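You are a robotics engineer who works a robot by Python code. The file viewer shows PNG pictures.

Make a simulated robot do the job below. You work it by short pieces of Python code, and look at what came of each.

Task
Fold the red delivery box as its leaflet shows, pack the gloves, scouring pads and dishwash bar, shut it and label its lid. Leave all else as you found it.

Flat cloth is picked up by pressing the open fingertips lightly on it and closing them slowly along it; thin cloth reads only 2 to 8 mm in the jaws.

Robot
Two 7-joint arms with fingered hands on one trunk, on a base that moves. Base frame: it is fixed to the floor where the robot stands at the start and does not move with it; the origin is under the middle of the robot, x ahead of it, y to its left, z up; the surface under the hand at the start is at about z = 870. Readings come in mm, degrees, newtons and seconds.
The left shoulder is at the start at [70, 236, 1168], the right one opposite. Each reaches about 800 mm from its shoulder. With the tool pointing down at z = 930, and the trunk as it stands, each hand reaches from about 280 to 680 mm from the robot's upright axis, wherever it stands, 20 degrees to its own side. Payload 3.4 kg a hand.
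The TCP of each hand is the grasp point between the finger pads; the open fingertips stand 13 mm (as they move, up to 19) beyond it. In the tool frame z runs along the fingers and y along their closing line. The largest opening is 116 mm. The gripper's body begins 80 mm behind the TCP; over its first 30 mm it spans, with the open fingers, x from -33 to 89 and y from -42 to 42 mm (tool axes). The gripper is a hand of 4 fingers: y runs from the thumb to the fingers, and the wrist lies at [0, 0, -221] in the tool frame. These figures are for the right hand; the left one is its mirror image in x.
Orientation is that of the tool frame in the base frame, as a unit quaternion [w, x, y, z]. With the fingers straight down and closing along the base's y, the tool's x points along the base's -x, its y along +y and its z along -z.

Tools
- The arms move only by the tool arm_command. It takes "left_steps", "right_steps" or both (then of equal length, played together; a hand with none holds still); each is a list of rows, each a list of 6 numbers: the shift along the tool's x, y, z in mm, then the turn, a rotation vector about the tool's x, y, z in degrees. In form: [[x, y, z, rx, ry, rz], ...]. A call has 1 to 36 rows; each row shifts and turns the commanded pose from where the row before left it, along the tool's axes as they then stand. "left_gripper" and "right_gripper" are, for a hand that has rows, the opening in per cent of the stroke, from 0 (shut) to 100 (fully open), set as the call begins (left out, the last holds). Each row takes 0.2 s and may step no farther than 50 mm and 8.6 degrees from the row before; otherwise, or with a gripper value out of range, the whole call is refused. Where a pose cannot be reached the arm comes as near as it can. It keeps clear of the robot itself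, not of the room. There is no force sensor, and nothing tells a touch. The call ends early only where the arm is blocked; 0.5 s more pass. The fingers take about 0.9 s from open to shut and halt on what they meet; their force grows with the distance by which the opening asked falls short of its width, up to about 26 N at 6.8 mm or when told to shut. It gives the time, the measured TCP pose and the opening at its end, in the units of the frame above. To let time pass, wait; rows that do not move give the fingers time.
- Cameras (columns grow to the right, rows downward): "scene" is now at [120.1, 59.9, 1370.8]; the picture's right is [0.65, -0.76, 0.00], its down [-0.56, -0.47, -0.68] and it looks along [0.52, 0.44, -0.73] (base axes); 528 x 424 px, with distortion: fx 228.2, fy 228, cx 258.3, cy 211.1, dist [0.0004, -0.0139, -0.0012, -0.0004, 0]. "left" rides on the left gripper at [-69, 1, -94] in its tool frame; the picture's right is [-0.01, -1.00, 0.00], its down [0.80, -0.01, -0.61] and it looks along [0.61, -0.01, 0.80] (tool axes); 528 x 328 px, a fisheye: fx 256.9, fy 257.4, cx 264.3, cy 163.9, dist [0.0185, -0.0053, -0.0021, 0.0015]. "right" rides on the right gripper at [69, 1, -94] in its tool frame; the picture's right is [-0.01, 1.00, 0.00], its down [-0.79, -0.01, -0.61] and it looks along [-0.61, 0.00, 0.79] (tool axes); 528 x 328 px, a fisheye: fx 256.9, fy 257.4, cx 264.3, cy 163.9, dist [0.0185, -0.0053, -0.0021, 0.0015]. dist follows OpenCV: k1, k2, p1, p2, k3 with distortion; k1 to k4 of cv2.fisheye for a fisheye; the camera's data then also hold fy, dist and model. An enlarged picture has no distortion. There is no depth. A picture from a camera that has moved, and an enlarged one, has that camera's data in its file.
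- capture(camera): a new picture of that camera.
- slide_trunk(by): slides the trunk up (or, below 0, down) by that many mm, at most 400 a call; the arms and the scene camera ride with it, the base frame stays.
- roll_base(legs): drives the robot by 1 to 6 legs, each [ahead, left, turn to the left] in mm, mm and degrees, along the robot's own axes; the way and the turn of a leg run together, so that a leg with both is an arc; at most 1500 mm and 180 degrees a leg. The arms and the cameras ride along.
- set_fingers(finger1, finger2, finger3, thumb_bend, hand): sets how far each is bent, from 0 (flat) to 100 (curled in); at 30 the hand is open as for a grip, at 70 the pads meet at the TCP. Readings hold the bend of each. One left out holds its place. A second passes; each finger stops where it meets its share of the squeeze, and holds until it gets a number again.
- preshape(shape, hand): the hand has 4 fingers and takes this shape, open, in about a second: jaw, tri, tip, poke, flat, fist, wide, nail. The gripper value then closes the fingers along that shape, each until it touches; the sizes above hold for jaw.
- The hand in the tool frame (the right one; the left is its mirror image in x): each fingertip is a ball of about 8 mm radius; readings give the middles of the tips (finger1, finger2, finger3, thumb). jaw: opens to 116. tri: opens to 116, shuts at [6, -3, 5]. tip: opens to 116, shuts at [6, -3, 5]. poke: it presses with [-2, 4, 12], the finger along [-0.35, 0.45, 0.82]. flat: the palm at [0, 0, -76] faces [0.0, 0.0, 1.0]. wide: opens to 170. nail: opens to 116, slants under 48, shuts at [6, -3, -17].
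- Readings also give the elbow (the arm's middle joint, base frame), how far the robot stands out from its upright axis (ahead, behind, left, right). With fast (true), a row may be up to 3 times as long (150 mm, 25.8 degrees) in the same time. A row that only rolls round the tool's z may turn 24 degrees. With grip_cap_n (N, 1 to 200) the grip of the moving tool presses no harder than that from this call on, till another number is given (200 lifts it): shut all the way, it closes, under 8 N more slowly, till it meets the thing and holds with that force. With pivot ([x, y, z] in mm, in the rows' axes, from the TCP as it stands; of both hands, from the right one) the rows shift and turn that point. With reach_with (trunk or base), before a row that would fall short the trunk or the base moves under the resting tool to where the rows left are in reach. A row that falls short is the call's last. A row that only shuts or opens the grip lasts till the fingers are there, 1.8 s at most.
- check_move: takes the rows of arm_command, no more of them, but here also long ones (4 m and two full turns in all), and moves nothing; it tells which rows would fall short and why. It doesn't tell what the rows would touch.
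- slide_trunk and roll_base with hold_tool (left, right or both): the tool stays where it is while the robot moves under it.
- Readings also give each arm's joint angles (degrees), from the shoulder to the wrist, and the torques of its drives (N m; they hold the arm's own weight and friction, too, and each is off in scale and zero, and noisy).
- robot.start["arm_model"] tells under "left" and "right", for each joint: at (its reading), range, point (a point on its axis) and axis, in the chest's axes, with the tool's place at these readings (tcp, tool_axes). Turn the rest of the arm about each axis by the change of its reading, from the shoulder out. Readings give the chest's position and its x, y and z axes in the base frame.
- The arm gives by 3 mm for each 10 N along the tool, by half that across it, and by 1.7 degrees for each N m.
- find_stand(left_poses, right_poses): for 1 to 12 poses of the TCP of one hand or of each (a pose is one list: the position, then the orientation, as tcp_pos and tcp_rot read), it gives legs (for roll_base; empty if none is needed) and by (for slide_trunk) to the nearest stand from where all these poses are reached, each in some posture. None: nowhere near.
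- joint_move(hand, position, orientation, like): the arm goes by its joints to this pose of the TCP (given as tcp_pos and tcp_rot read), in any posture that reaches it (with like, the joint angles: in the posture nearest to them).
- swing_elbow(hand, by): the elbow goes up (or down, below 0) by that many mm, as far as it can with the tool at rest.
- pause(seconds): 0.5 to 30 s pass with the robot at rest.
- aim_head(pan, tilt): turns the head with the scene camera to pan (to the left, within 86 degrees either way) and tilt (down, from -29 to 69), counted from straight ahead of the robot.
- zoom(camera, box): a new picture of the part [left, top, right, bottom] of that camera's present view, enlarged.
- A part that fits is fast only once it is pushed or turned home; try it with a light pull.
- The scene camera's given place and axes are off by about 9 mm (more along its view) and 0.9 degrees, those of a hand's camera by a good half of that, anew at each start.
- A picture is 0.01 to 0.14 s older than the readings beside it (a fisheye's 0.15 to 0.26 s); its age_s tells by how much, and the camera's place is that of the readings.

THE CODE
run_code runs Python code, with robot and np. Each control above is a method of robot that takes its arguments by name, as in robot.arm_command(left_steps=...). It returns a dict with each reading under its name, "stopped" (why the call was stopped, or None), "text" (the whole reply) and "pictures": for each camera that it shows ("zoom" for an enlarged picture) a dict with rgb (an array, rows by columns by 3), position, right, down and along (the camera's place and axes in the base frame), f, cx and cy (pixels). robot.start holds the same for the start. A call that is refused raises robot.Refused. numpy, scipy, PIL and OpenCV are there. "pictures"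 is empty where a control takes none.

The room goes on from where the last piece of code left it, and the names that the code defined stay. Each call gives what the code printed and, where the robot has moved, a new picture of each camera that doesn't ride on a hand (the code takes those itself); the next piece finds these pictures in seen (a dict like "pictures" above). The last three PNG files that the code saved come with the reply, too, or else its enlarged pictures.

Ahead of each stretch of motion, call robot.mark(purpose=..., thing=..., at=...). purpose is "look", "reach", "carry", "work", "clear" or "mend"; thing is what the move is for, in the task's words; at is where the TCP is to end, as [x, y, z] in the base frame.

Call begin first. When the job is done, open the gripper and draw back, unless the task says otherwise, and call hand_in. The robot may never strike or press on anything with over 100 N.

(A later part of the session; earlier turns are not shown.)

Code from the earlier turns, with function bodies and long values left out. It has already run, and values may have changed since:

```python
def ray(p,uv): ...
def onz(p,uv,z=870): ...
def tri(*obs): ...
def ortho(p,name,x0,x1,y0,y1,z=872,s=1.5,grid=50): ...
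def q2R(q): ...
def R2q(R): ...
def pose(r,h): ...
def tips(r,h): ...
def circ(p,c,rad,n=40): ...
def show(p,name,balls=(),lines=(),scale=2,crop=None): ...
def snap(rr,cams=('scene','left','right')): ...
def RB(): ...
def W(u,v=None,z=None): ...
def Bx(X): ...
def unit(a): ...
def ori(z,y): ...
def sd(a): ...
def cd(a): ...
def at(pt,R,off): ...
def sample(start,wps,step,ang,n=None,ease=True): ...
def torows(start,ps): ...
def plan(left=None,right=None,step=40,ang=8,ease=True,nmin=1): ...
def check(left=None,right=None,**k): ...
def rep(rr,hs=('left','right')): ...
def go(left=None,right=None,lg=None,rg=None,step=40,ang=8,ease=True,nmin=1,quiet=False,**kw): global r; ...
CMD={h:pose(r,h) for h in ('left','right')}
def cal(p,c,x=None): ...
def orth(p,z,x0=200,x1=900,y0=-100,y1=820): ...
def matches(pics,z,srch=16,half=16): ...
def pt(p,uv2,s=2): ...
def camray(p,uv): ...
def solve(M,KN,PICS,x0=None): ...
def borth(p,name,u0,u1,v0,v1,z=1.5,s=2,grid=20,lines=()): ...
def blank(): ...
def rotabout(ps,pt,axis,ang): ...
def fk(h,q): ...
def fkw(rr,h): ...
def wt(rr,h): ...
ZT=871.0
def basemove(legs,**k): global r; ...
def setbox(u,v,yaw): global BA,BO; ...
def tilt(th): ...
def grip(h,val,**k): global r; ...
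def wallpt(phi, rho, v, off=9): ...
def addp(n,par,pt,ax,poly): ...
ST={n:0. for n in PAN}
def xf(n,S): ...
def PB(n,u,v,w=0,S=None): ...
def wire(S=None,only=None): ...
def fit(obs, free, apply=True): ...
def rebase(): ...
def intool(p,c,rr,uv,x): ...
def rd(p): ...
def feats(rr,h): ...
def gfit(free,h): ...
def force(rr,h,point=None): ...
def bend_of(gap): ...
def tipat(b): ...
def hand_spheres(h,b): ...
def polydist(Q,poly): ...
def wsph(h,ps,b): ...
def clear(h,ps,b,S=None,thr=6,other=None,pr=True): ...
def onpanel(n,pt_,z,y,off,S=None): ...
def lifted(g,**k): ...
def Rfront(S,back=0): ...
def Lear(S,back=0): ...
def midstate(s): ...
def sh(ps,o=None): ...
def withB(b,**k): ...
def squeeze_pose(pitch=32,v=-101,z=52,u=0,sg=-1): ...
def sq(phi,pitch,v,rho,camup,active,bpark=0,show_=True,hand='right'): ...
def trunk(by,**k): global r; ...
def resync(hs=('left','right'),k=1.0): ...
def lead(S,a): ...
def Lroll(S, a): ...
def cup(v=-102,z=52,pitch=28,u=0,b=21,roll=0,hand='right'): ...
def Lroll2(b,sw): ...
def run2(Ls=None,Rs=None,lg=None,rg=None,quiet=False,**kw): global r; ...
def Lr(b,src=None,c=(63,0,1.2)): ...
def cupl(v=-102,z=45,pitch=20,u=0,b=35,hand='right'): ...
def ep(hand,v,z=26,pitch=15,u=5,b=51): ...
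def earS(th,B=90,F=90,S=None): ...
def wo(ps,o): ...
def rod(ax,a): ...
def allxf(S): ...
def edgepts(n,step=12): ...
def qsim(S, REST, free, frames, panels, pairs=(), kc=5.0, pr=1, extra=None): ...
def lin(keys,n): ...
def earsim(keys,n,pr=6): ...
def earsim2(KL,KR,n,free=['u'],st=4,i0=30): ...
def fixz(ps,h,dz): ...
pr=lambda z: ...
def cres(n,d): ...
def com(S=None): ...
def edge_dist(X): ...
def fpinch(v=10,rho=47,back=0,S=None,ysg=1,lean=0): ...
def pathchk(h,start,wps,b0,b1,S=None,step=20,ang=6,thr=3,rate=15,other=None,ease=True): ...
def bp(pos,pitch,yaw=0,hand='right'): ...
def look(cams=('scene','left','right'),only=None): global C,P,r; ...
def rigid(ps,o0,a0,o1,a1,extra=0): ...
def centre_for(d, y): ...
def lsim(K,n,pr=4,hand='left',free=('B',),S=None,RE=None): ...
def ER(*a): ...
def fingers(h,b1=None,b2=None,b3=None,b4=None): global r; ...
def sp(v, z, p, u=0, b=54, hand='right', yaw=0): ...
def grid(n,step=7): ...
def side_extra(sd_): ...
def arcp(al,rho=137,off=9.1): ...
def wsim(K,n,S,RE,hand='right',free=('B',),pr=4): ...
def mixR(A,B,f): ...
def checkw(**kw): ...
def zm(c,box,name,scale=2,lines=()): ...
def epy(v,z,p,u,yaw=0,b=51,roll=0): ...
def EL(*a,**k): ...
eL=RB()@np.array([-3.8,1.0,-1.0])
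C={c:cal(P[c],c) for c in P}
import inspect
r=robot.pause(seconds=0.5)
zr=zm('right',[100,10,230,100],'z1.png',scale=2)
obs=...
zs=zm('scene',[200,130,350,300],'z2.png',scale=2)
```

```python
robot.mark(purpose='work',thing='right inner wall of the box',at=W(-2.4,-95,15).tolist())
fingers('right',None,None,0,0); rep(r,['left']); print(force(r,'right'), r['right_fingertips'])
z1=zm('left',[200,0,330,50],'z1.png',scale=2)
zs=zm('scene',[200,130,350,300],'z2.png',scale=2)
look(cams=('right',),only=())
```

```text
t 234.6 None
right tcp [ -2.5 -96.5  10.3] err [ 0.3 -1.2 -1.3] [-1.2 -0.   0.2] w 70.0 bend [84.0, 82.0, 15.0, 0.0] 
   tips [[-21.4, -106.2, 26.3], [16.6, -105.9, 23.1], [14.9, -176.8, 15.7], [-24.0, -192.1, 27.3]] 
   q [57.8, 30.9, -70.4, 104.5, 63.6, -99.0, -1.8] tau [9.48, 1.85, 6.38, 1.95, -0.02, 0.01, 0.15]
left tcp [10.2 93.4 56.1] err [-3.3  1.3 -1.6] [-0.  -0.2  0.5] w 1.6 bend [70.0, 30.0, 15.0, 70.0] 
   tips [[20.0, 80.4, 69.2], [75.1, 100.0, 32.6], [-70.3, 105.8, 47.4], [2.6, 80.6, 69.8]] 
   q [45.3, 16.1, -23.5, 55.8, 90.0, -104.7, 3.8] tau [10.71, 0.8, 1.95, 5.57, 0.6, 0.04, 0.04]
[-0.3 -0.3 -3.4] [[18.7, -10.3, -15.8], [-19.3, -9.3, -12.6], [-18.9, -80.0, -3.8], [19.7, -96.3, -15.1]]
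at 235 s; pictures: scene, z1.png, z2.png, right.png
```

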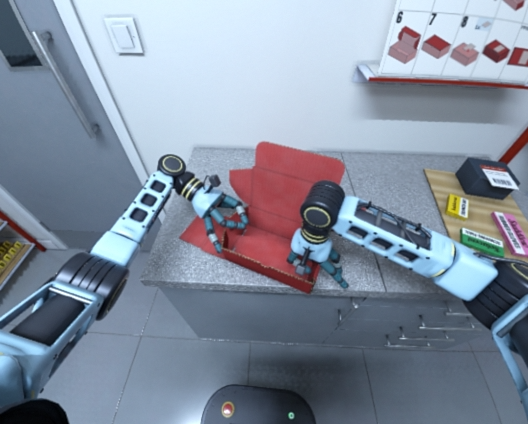

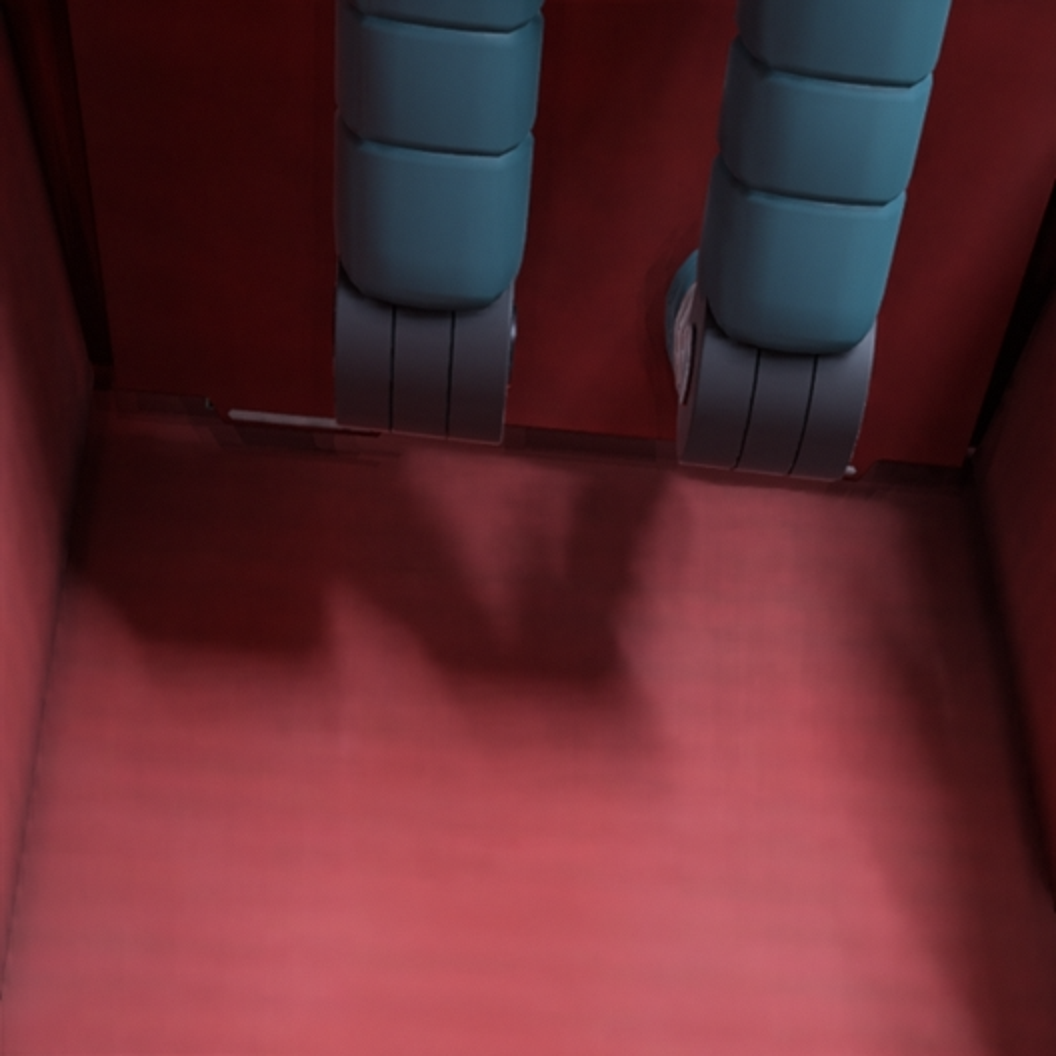

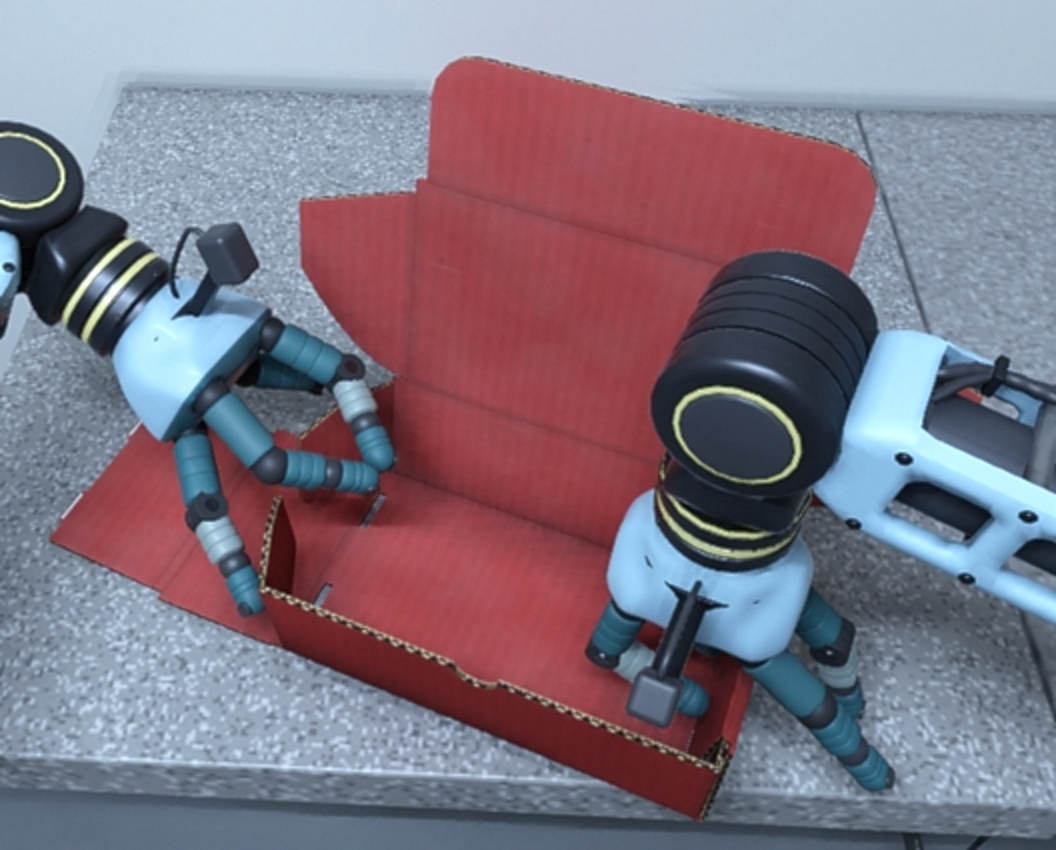

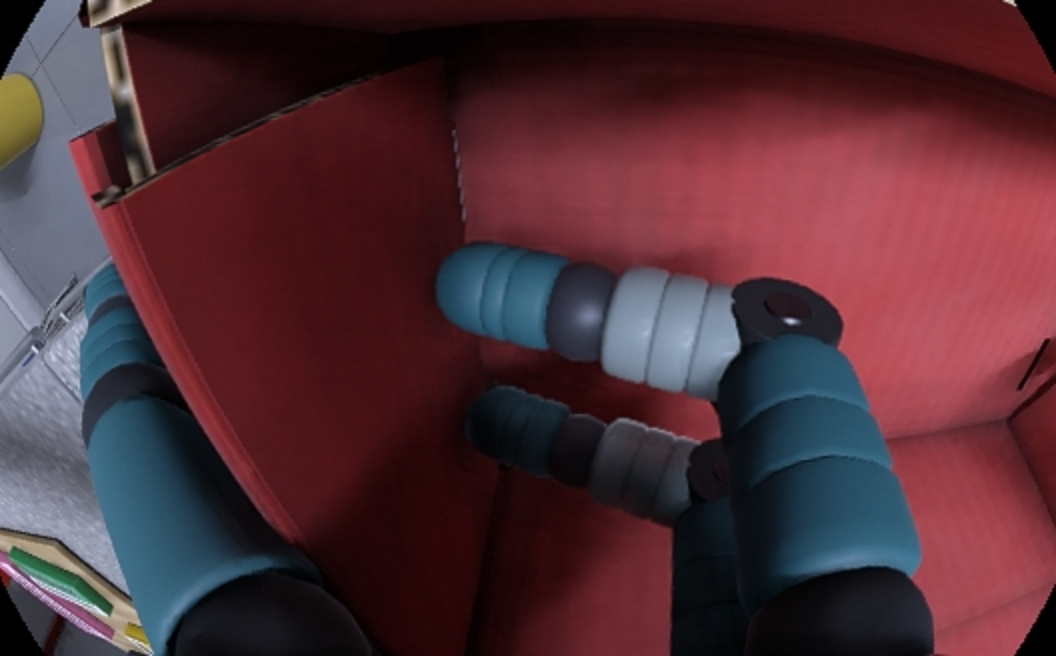

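```python
obs=[(zs,(263,590),2,'F',-135,110),(zs,(721,770),2,'F',-135,-110),(zs,(704,819),2,'base',-63,-113),(zs,(417,180),2,'lid',259,102),(zs,(301,202),2,'fL',229,164),(zs,(51,538),2,'iL',-58,263),(zs,(160,600),2,'oL',-64,185.5),(zs,(281,645),2,'base',-63,113),(zs,(455,660),2,'F',-135,11),(zs,(498,683),2,'F',-135,-11),
     (C['right'],(78,140),2,'oR',-64,-185.5),(C['right'],(100,200),2,'iR',-60,-192),(C['right'],(442,58),2,'iR',-58,-263),(zs,(279,498),2,'eFL',-118,169)]
fit(obs,['u','v','yaw','B','F','lid','oR','iR','eFL','roll','z'])
look(cams=('scene','left','right'))
```

```text
{'u': -1.4, 'v': -14.4, 'yaw': 1.2, 'B': 81.3, 'F': 82.5, 'lid': -1.7, 'oR': 88.0, 'iR': 120.4, 'eFL': 67.5, 'roll': -0.8, 'z': -0.9} res [1.  1.6 1.8 0.1 1.4 1.7 1.7 1.3 1.9 1.  0.1 0.2 1.3 0.3]
at 235 s; pictures: scene.png, left.png, right.png
```

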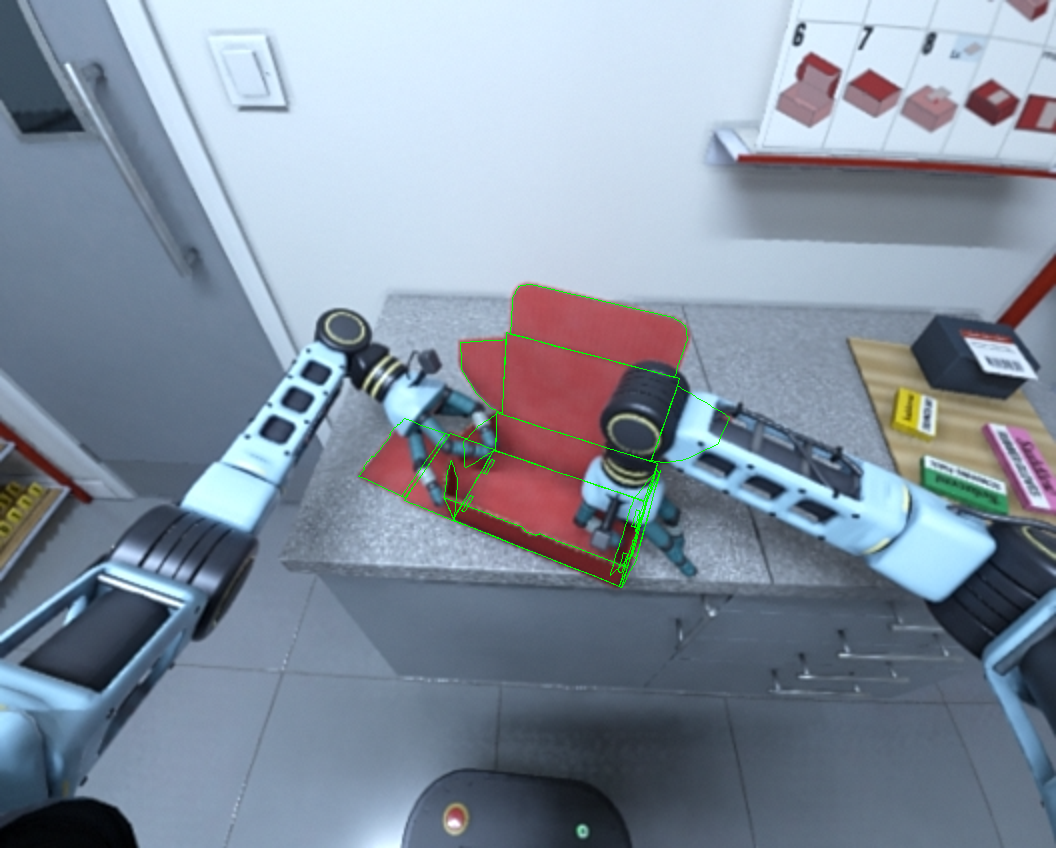

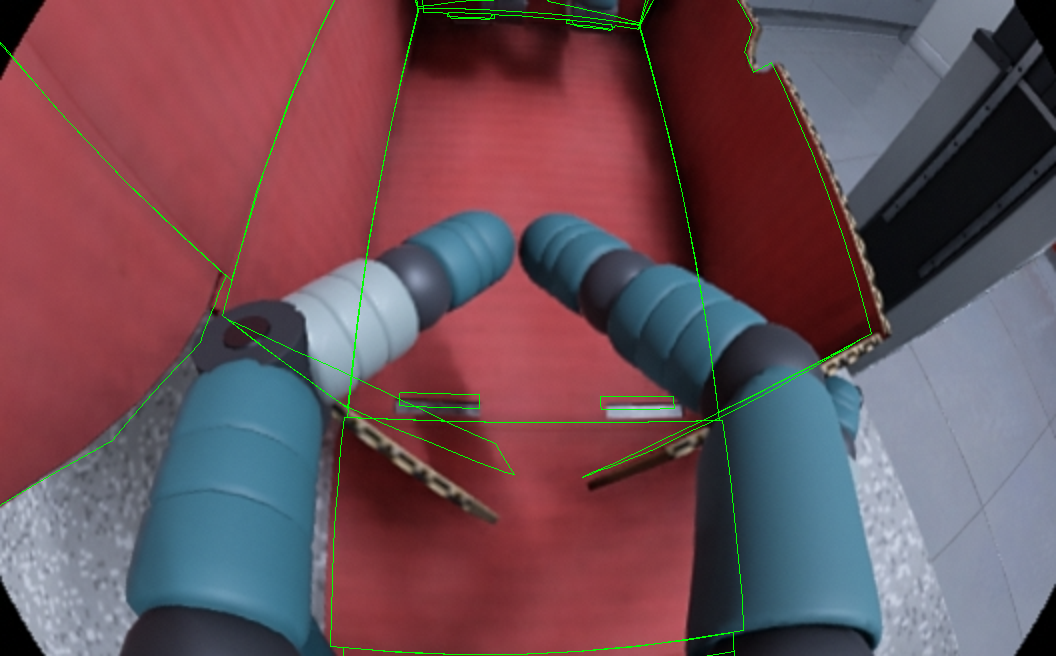

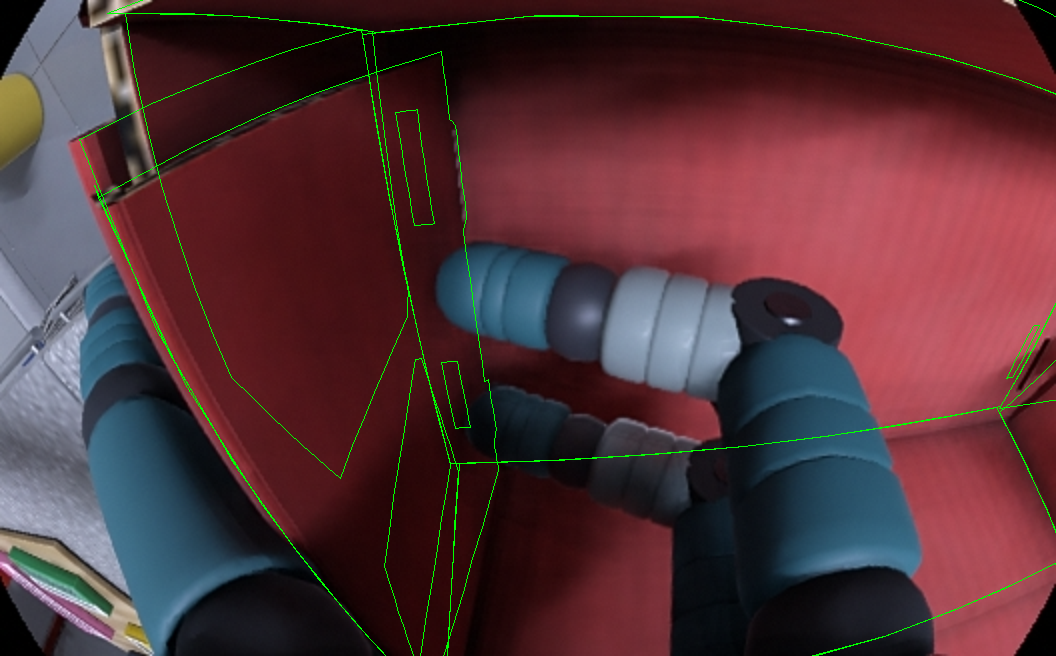

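```python
ST.update(v=-11.5,u=-2.5,roll=0,z=0,F=80.5,eBL=58)
clear('left',pose(r,'left'),r['left_bend'],thr=5)
tgt=wo(CMD['right'],RB()@np.array([0,-1,-9.]))
robot.mark(purpose='work',thing='top of the right side wall',at=tgt[0].tolist())
go(right=[tgt],step=4,ease=False); print(force(r,'right'), r['right_fingertips'])
z1=zm('left',[200,0,330,50],'z1.png',scale=2)
zs=zm('scene',[270,200,370,310],'z2.png',scale=2)
look(cams=('right',),only=())
```

```text
left {'tip3/F': -1.3, 'tip2/B': 2.3, 'fin2/B': 0.3, 'tip3/eFL': -4.2, 'fin3/eFL': -1.2, 'fin1/eBL': 1.0, 'tip2/eBL': 2.6, 'fin2/eBL': 0.3}
t 235.8 rows 3
right tcp [ -2.7 -99.5   7.8] err [ 0.1 -3.1  5.2] [-0.9  0.   0.2] w 62.6 bend [84.0, 82.0, 9.0, 0.0] 
   tips [[-21.6, -109.2, 23.8], [16.4, -108.9, 20.6], [15.4, -184.6, 13.8], [-23.3, -186.7, 16.6]] 
   q [57.3, 31.2, -70.4, 104.2, 63.5, -98.5, -2.5] tau [4.63, 0.2, 1.9, -0.13, -0.19, 1.28, 0.15]
[  0.7   5.3 -20.9] [[18.7, -10.3, -15.8], [-19.3, -9.3, -12.6], [-19.6, -84.9, -4.6], [19.0, -87.7, -7.4]]
at 236 s; pictures: scene, z1.png, z2.png, right.png
```

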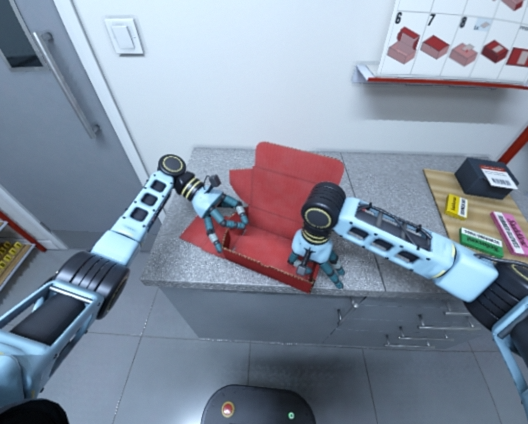

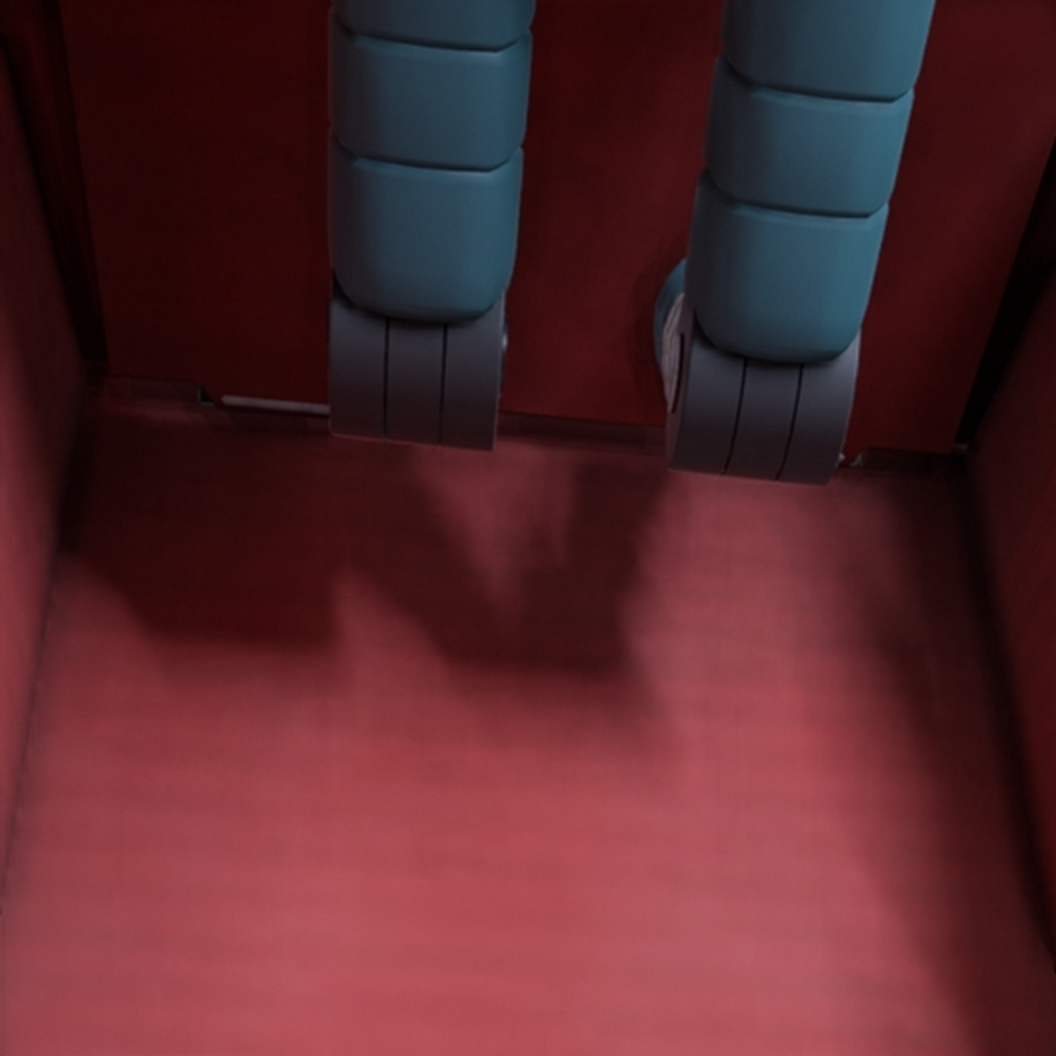

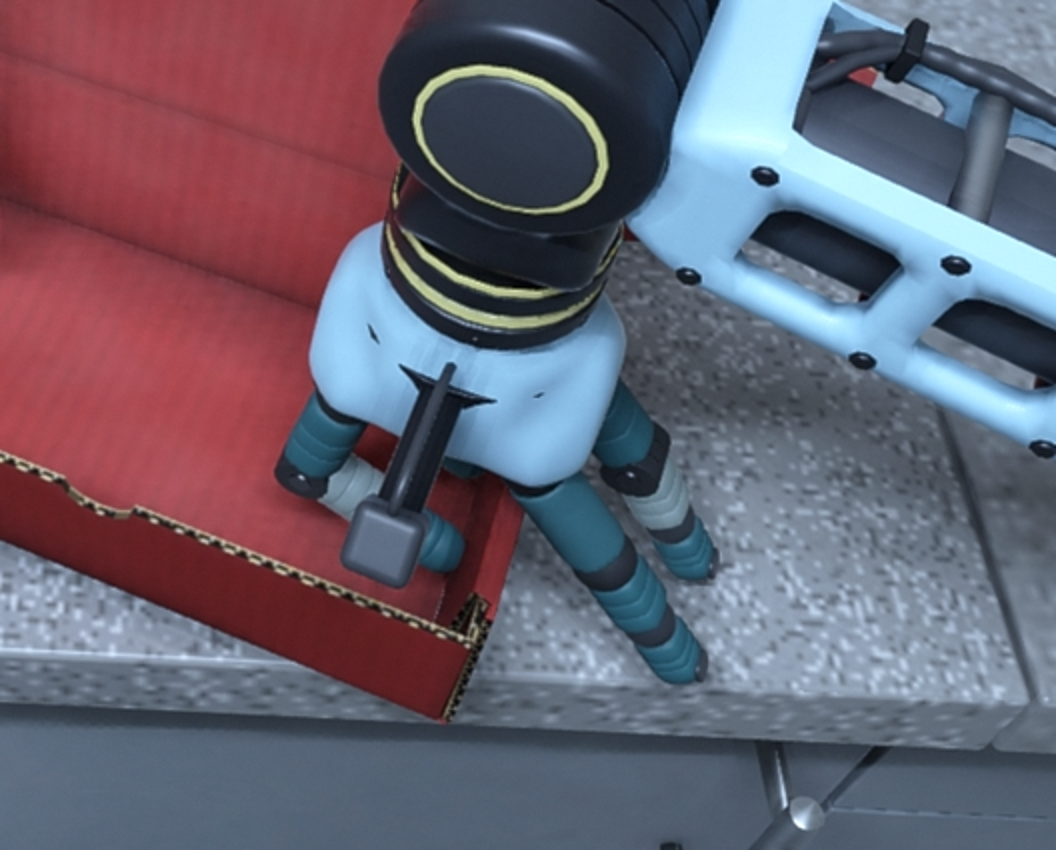

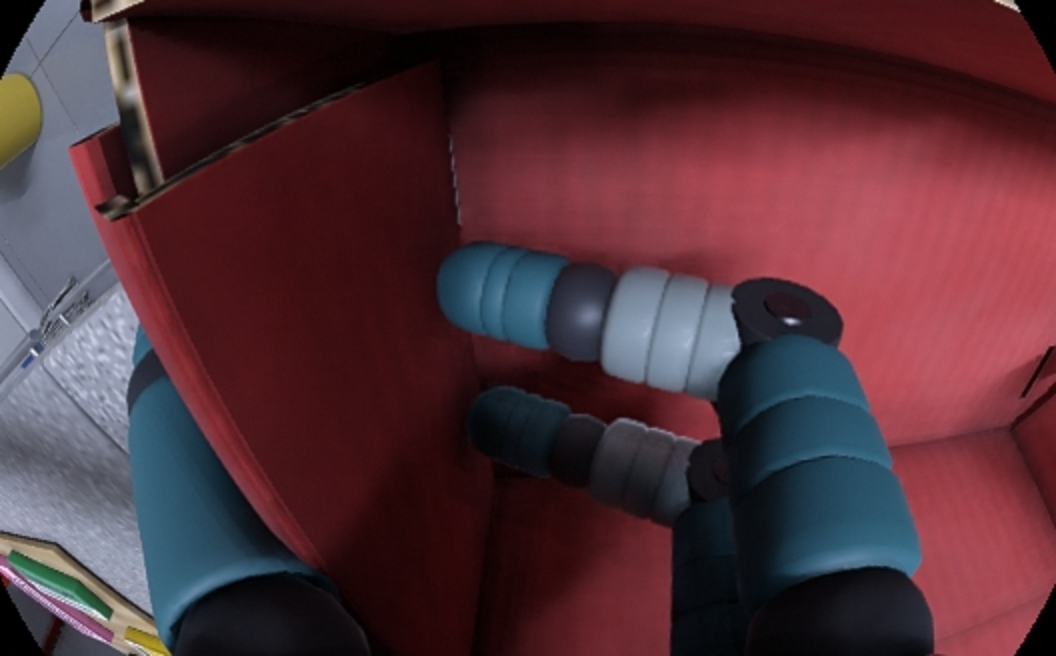

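```python
robot.mark(purpose='work',thing='right inner wall of the box',at=pose(r,'right')[0].tolist())
fingers('right',91,91); print(force(r,'right'), r['right_fingertips']); print([l for l in r['text'].split('\n') if not l.startswith(('left_','right_','chest','trunk','stands','head','robot'))])
z1=zm('left',[200,0,330,50],'z1.png',scale=2)
z2=zm('right',[200,20,260,130],'z2.png',scale=2)
look(cams=('right',),only=())
```

```text
t 237.2 None
right tcp [ -2.  -98.2   6.9] err [ 0.8 -1.9  4.3] [-1.  -0.1  0.1] w 59.9 bend [88.0, 86.0, 0.0, 15.0] 
   tips [[-21.9, -114.1, 26.9], [16.3, -113.2, 24.6], [15.5, -194.4, 23.8], [-23.2, -187.2, 18.3]] 
   q [57.3, 31.2, -70.6, 104.3, 63.2, -98.4, -2.3] tau [5.07, 1.1, 2.22, -0.02, -0.04, 0.48, 0.14]
[ -0.1   1.8 -17.8] [[19.6, -16.6, -19.8], [-18.6, -14.9, -17.4], [-19.4, -96.1, -15.1], [19.4, -89.6, -9.9]]
['clock: 237.2']
at 237 s; pictures: scene, z1.png, z2.png, right.png
```

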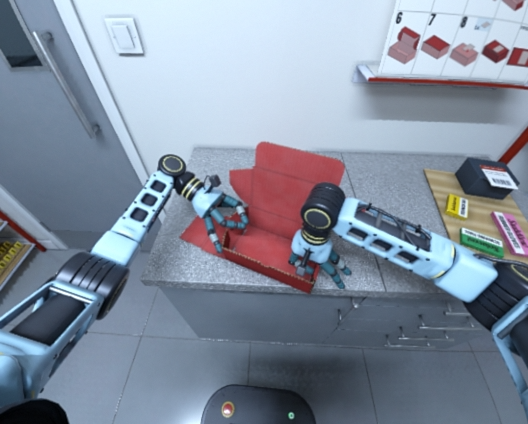

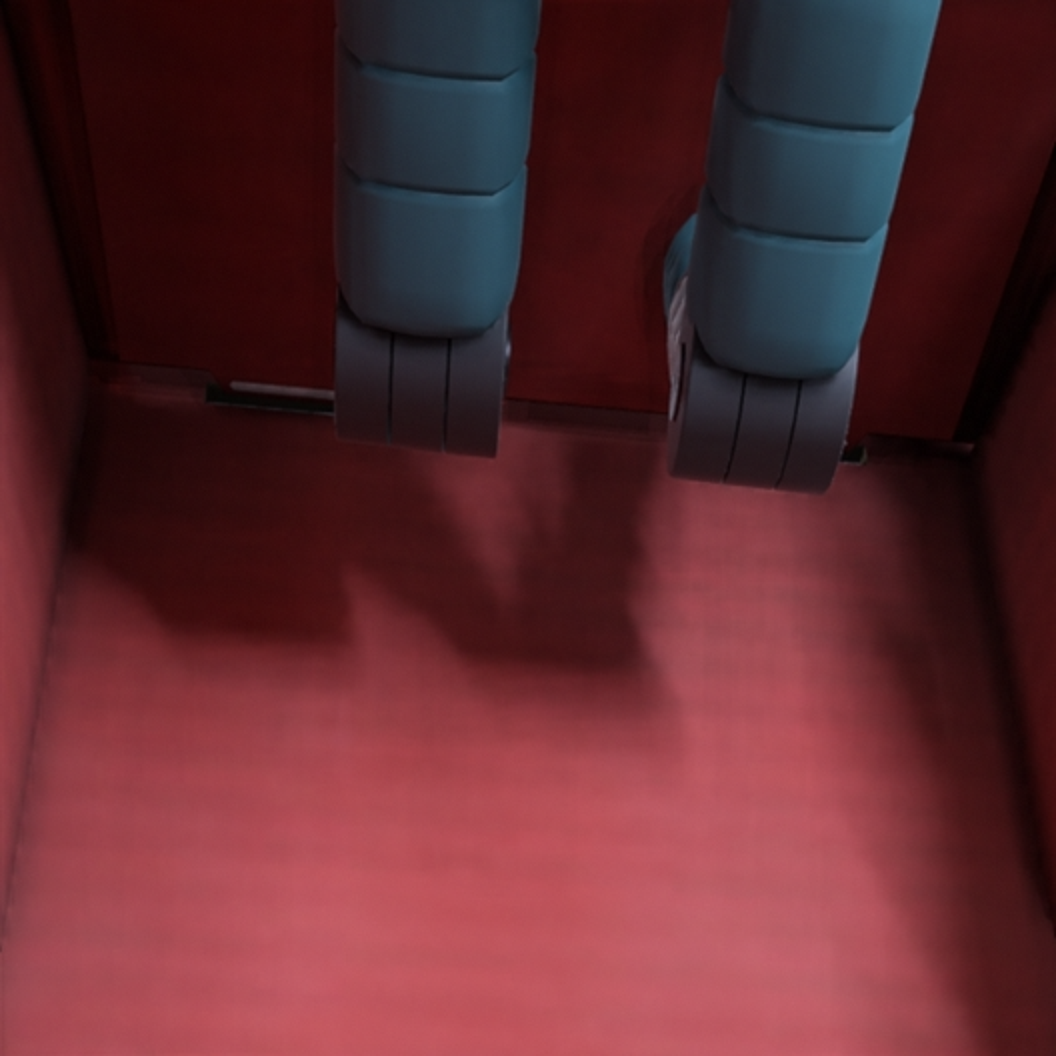

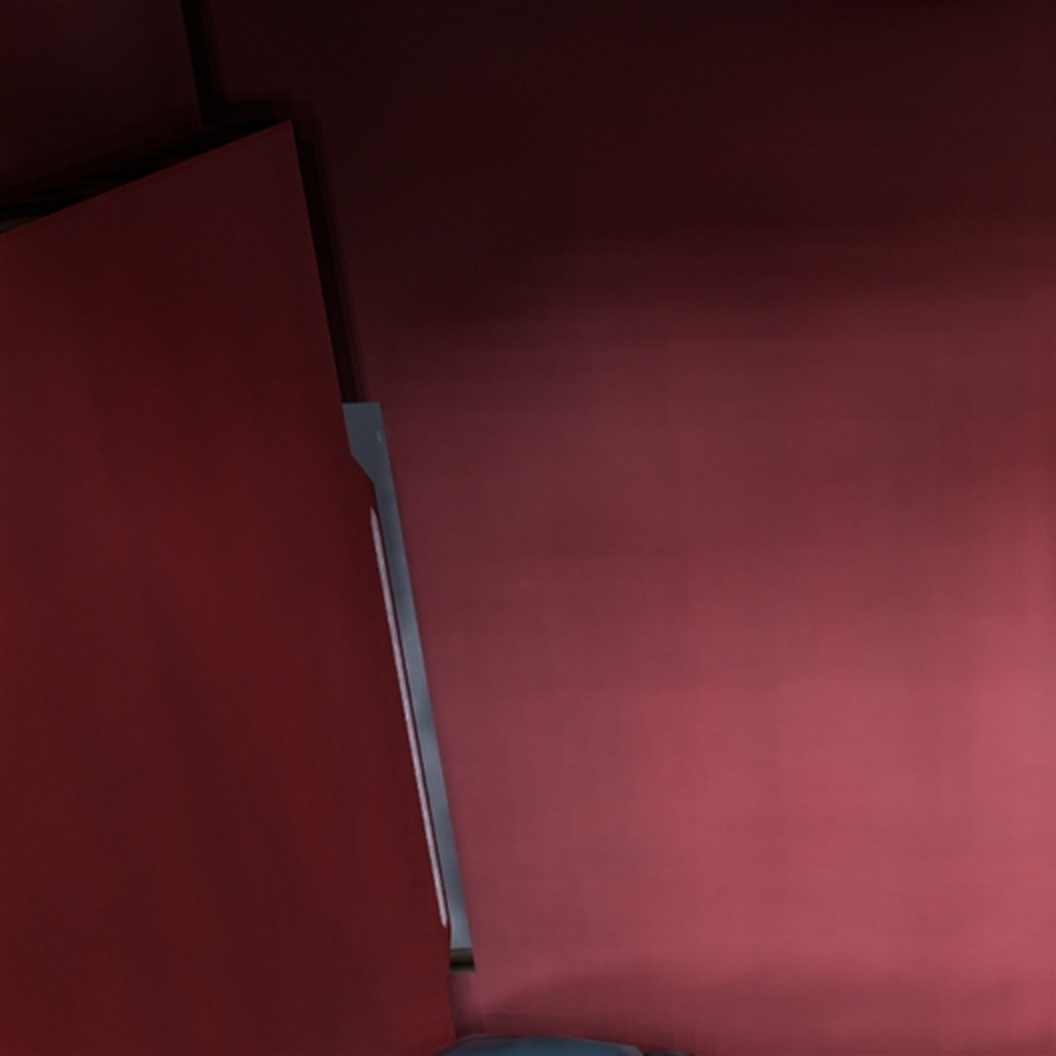

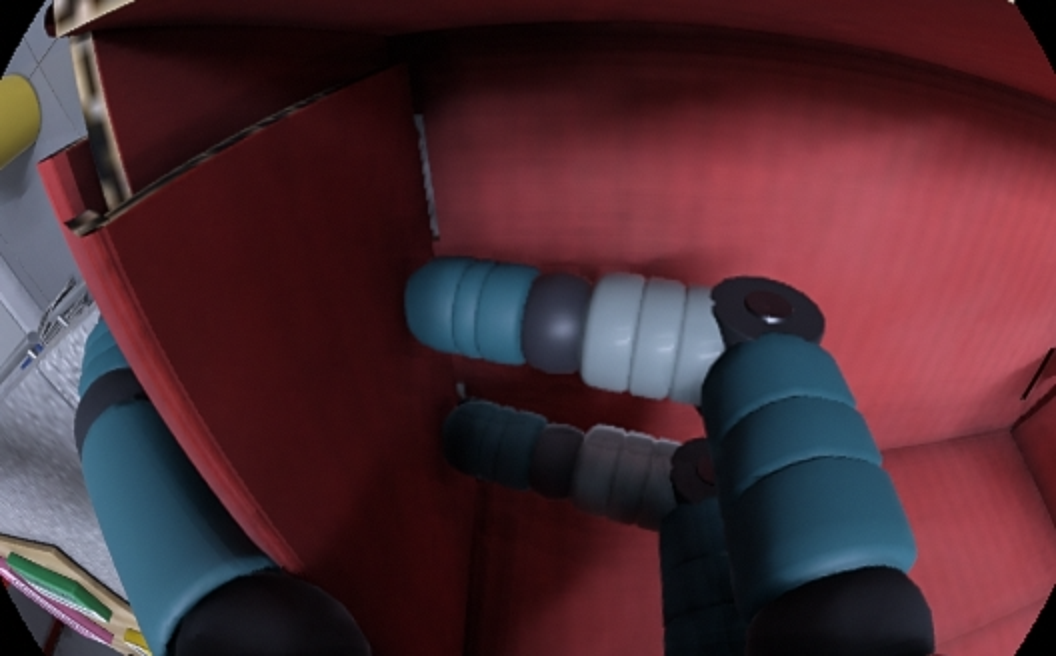

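```python
tgt=wo(CMD['right'],RB()@np.array([0,0,-7.]))
robot.mark(purpose='work',thing='top of the right side wall',at=tgt[0].tolist())
go(right=[tgt],step=3.5,ease=False); print(force(r,'right'), r['right_fingertips']); print([l for l in r['text'].split('\n') if not l.startswith(('left_','right_','chest','trunk','stands','head','robot'))])
z1=zm('left',[200,0,330,50],'z1.png',scale=2)
z2=zm('right',[180,20,240,130],'z2.png',scale=2)
look(cams=('right',),only=())
```

```text
t 238.3 rows 2
right tcp [ -3.1 -98.5   5.4] err [-0.3 -2.2  9.8] [-0.7 -0.1  0.2] w 58.7 bend [88.0, 86.0, 2.0, 0.0] 
   tips [[-23.1, -114.5, 25.4], [15.2, -113.1, 23.9], [14.4, -188.8, 15.6], [-23.8, -186.1, 12.7]] 
   q [57.1, 31.2, -70.5, 103.9, 63.1, -98.0, -2.8] tau [-0.66, 1.77, -1.36, -2.08, -0.21, 1.57, 0.3]
[  1.2   6.4 -34.7] [[19.6, -16.6, -19.8], [-18.6, -14.4, -18.3], [-19.2, -90.0, -9.1], [19.1, -88.0, -6.3]]
['clock: 238.3', "right joints allow a turn about the tool's z of: [190.0, -170.0]"]
at 238 s; pictures: scene, z1.png, z2.png, right.png
```

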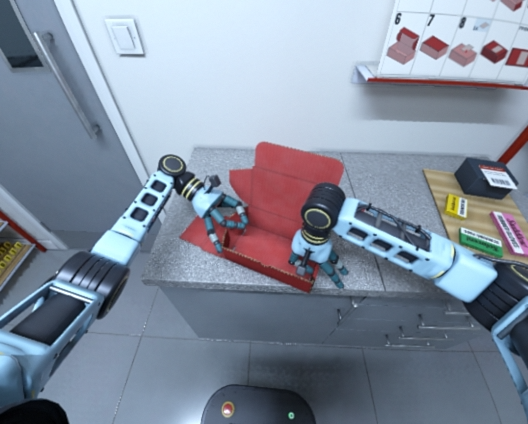

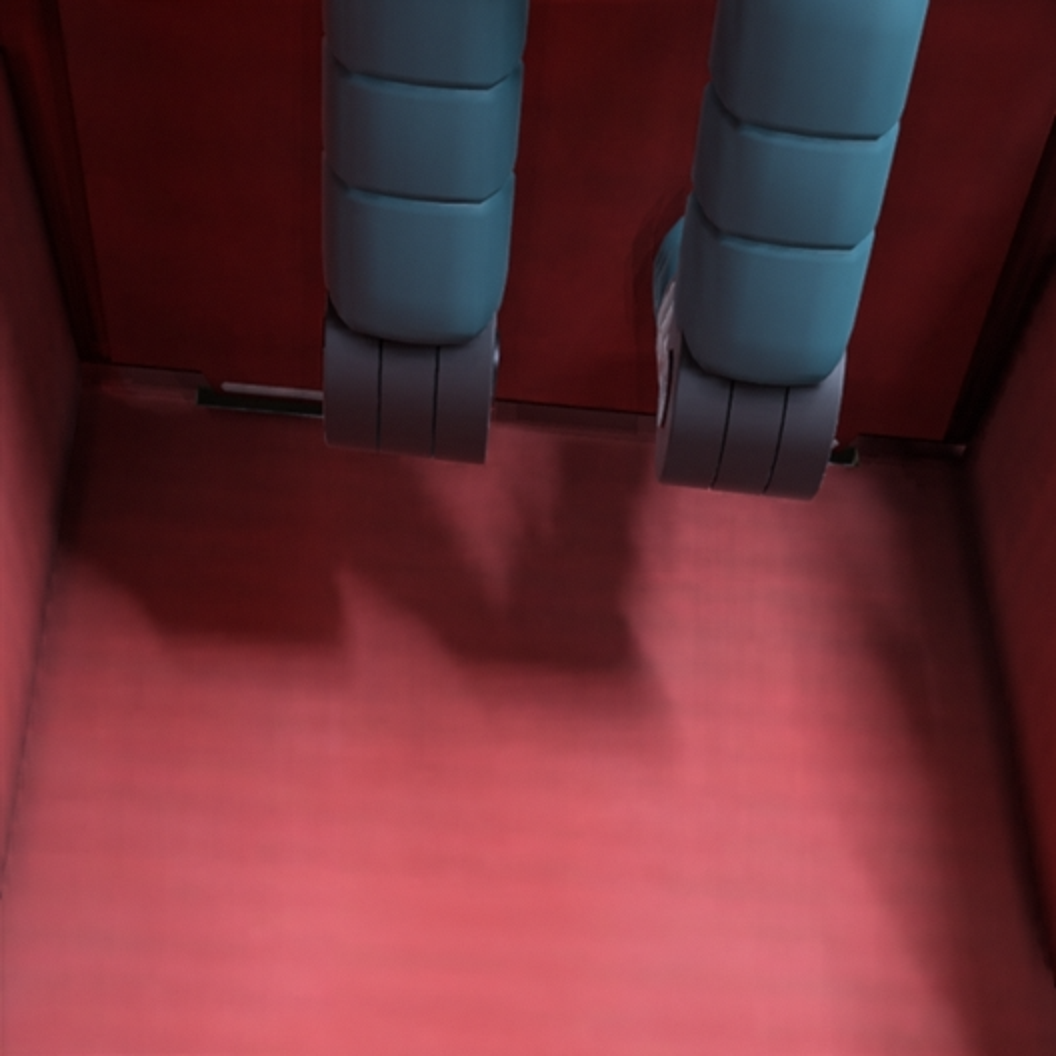

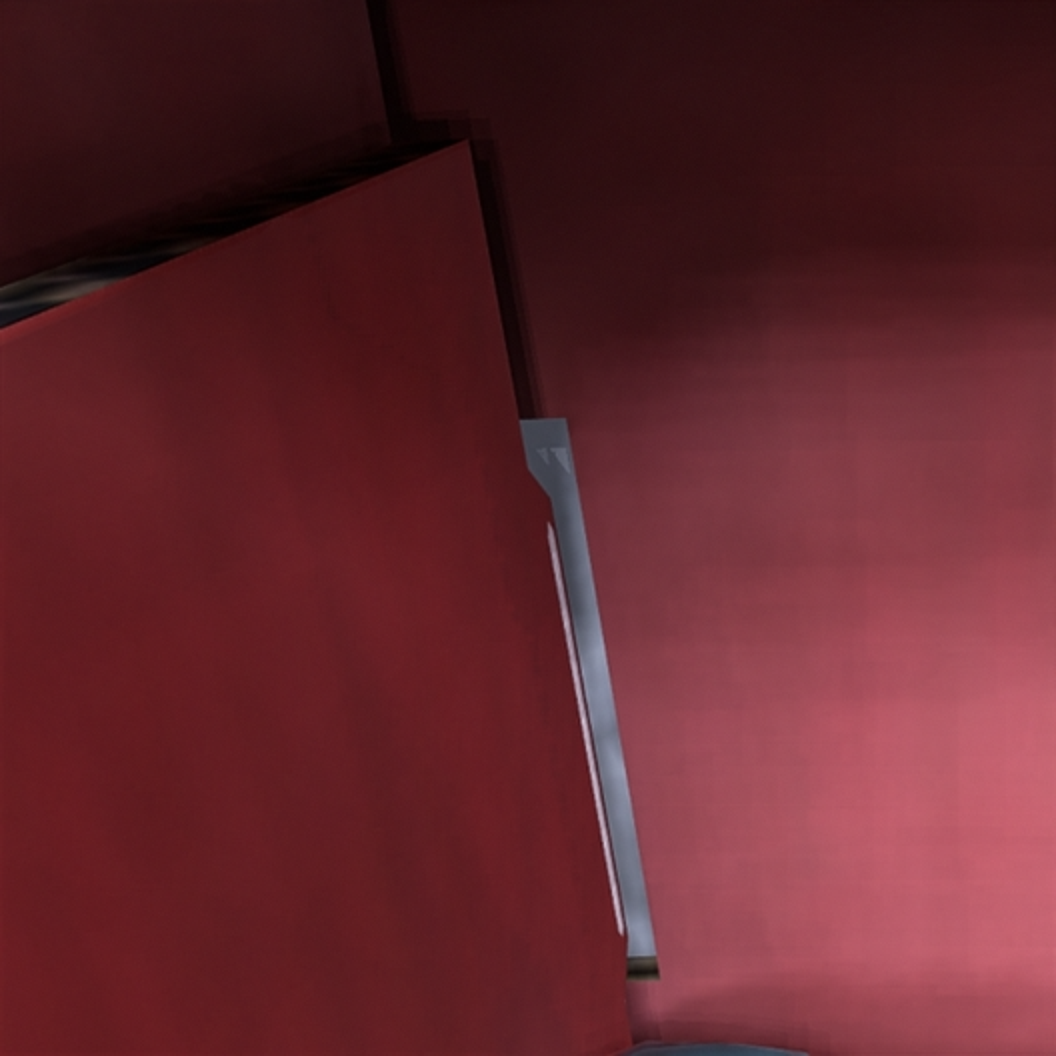

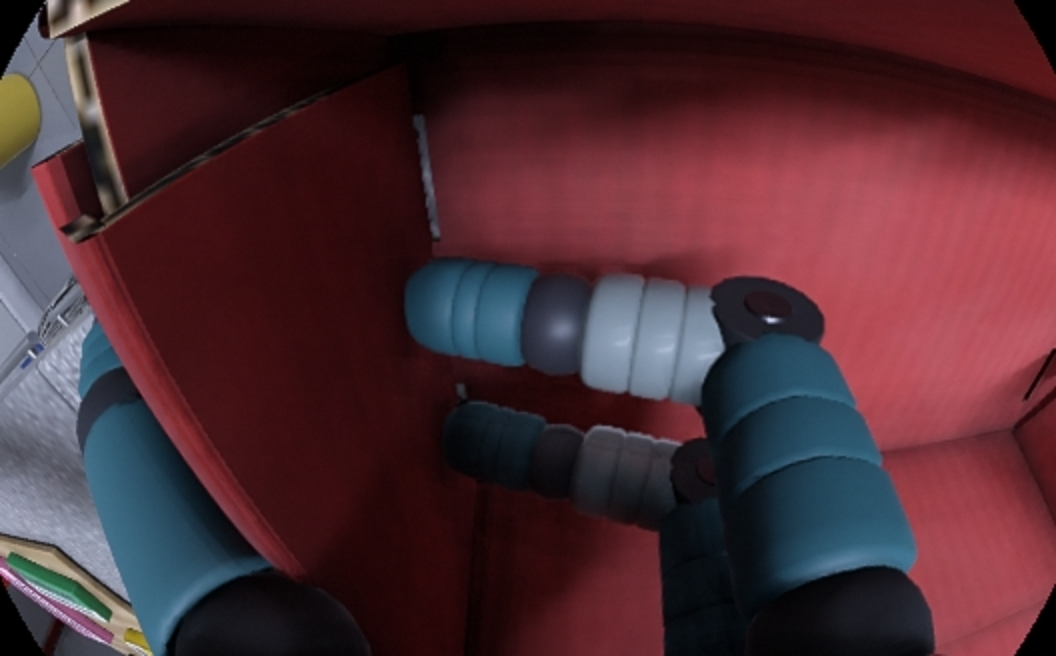

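```python
look(cams=('scene','left'))
ST.update(v=-13,u=-2.5,F=80.5,B=81.5,eBL=60)
print(eL, Bx(CMD['left'][0]), Bx(pose(r,'left')[0]))
p0=pose(r,'left')
for dv,dz in ((-24,10),(-24,14),(-20,14)):
    t=wo(p0,RB()@np.array([-2.5-Bx(p0[0])[0],dv,dz]))
    print(dv,dz)
    pathchk('left',p0,[wo(p0,RB()@np.array([-9,-3,dz*0.8])),t],[70,8,2,70],[70,8,2,70],thr=4)
    clear('left',t,[70,24,24,70],S=dict(ST,F=90,B=90),thr=4)
    N,Cc,Rr=wsph('left',t,[70,24,24,70]); print([Bx(c).round(0).tolist() for n,c in zip(N,Cc) if n.startswith('tip')])
```

```text
[-3.40401486  1.96282521 -1.        ] [13.58139735 92.0489357  57.716941  ] [ 8.46172476 91.48462957 56.8       ]
-24 10
left 2 rows {'fin3/F': (-4.6, 2.0), 'fin2/B': (-6.5, 2.0), 'fin3/eFL': (-4.7, 2.0), 'fin2/eBL': (-6.5, 2.0), 'prox2/eBL': (3.1, 2.0)}
left {'tip3/F': -0.7, 'fin3/F': -10.7, 'tip2/B': -0.1, 'fin2/B': -9.7, 'fin3/eFL': -8.9, 'fin2/eBL': -9.7, 'fin2/fL': 3.2}
[[7.0, 54.0, 80.0], [68.0, 73.0, 43.0], [-76.0, 75.0, 55.0], [-9.0, 54.0, 82.0]]
-24 14
left 2 rows {'fin3/F': (-4.6, 2.0), 'fin2/B': (-6.7, 2.0), 'fin3/eFL': (-4.2, 2.0), 'fin2/eBL': (-6.8, 2.0), 'prox2/eBL': (3.4, 2.0), 'fin2/fL': (0.9, 2.0)}
left {'tip3/F': -0.7, 'fin3/F': -10.7, 'tip2/B': -0.1, 'fin2/B': -9.7, 'fin2/lid': 3.7, 'fin3/eFL': -8.9, 'fin2/eBL': -9.7, 'fin2/fL': -0.5, 'prox2/fL': 3.6}
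[[7.0, 54.0, 84.0], [68.0, 73.0, 47.0], [-76.0, 75.0, 59.0], [-9.0, 54.0, 86.0]]
-20 14
left 2 rows {'fin3/F': (-2.7, 2.0), 'fin2/B': (-4.7, 2.0), 'fin3/eFL': (-2.4, 2.0), 'fin2/eBL': (-4.7, 2.0), 'fin2/fL': (2.0, 2.0)}
left {'tip3/F': -0.8, 'fin3/F': -8.9, 'tip2/B': -0.0, 'fin2/B': -7.4, 'fin3/eFL': -9.1, 'fin2/eBL': -6.9, 'fin2/fL': 1.6}
[[7.0, 58.0, 84.0], [68.0, 77.0, 47.0], [-76.0, 79.0, 59.0], [-9.0, 58.0, 86.0]]
at 238 s; pictures: scene.png, left.png
```

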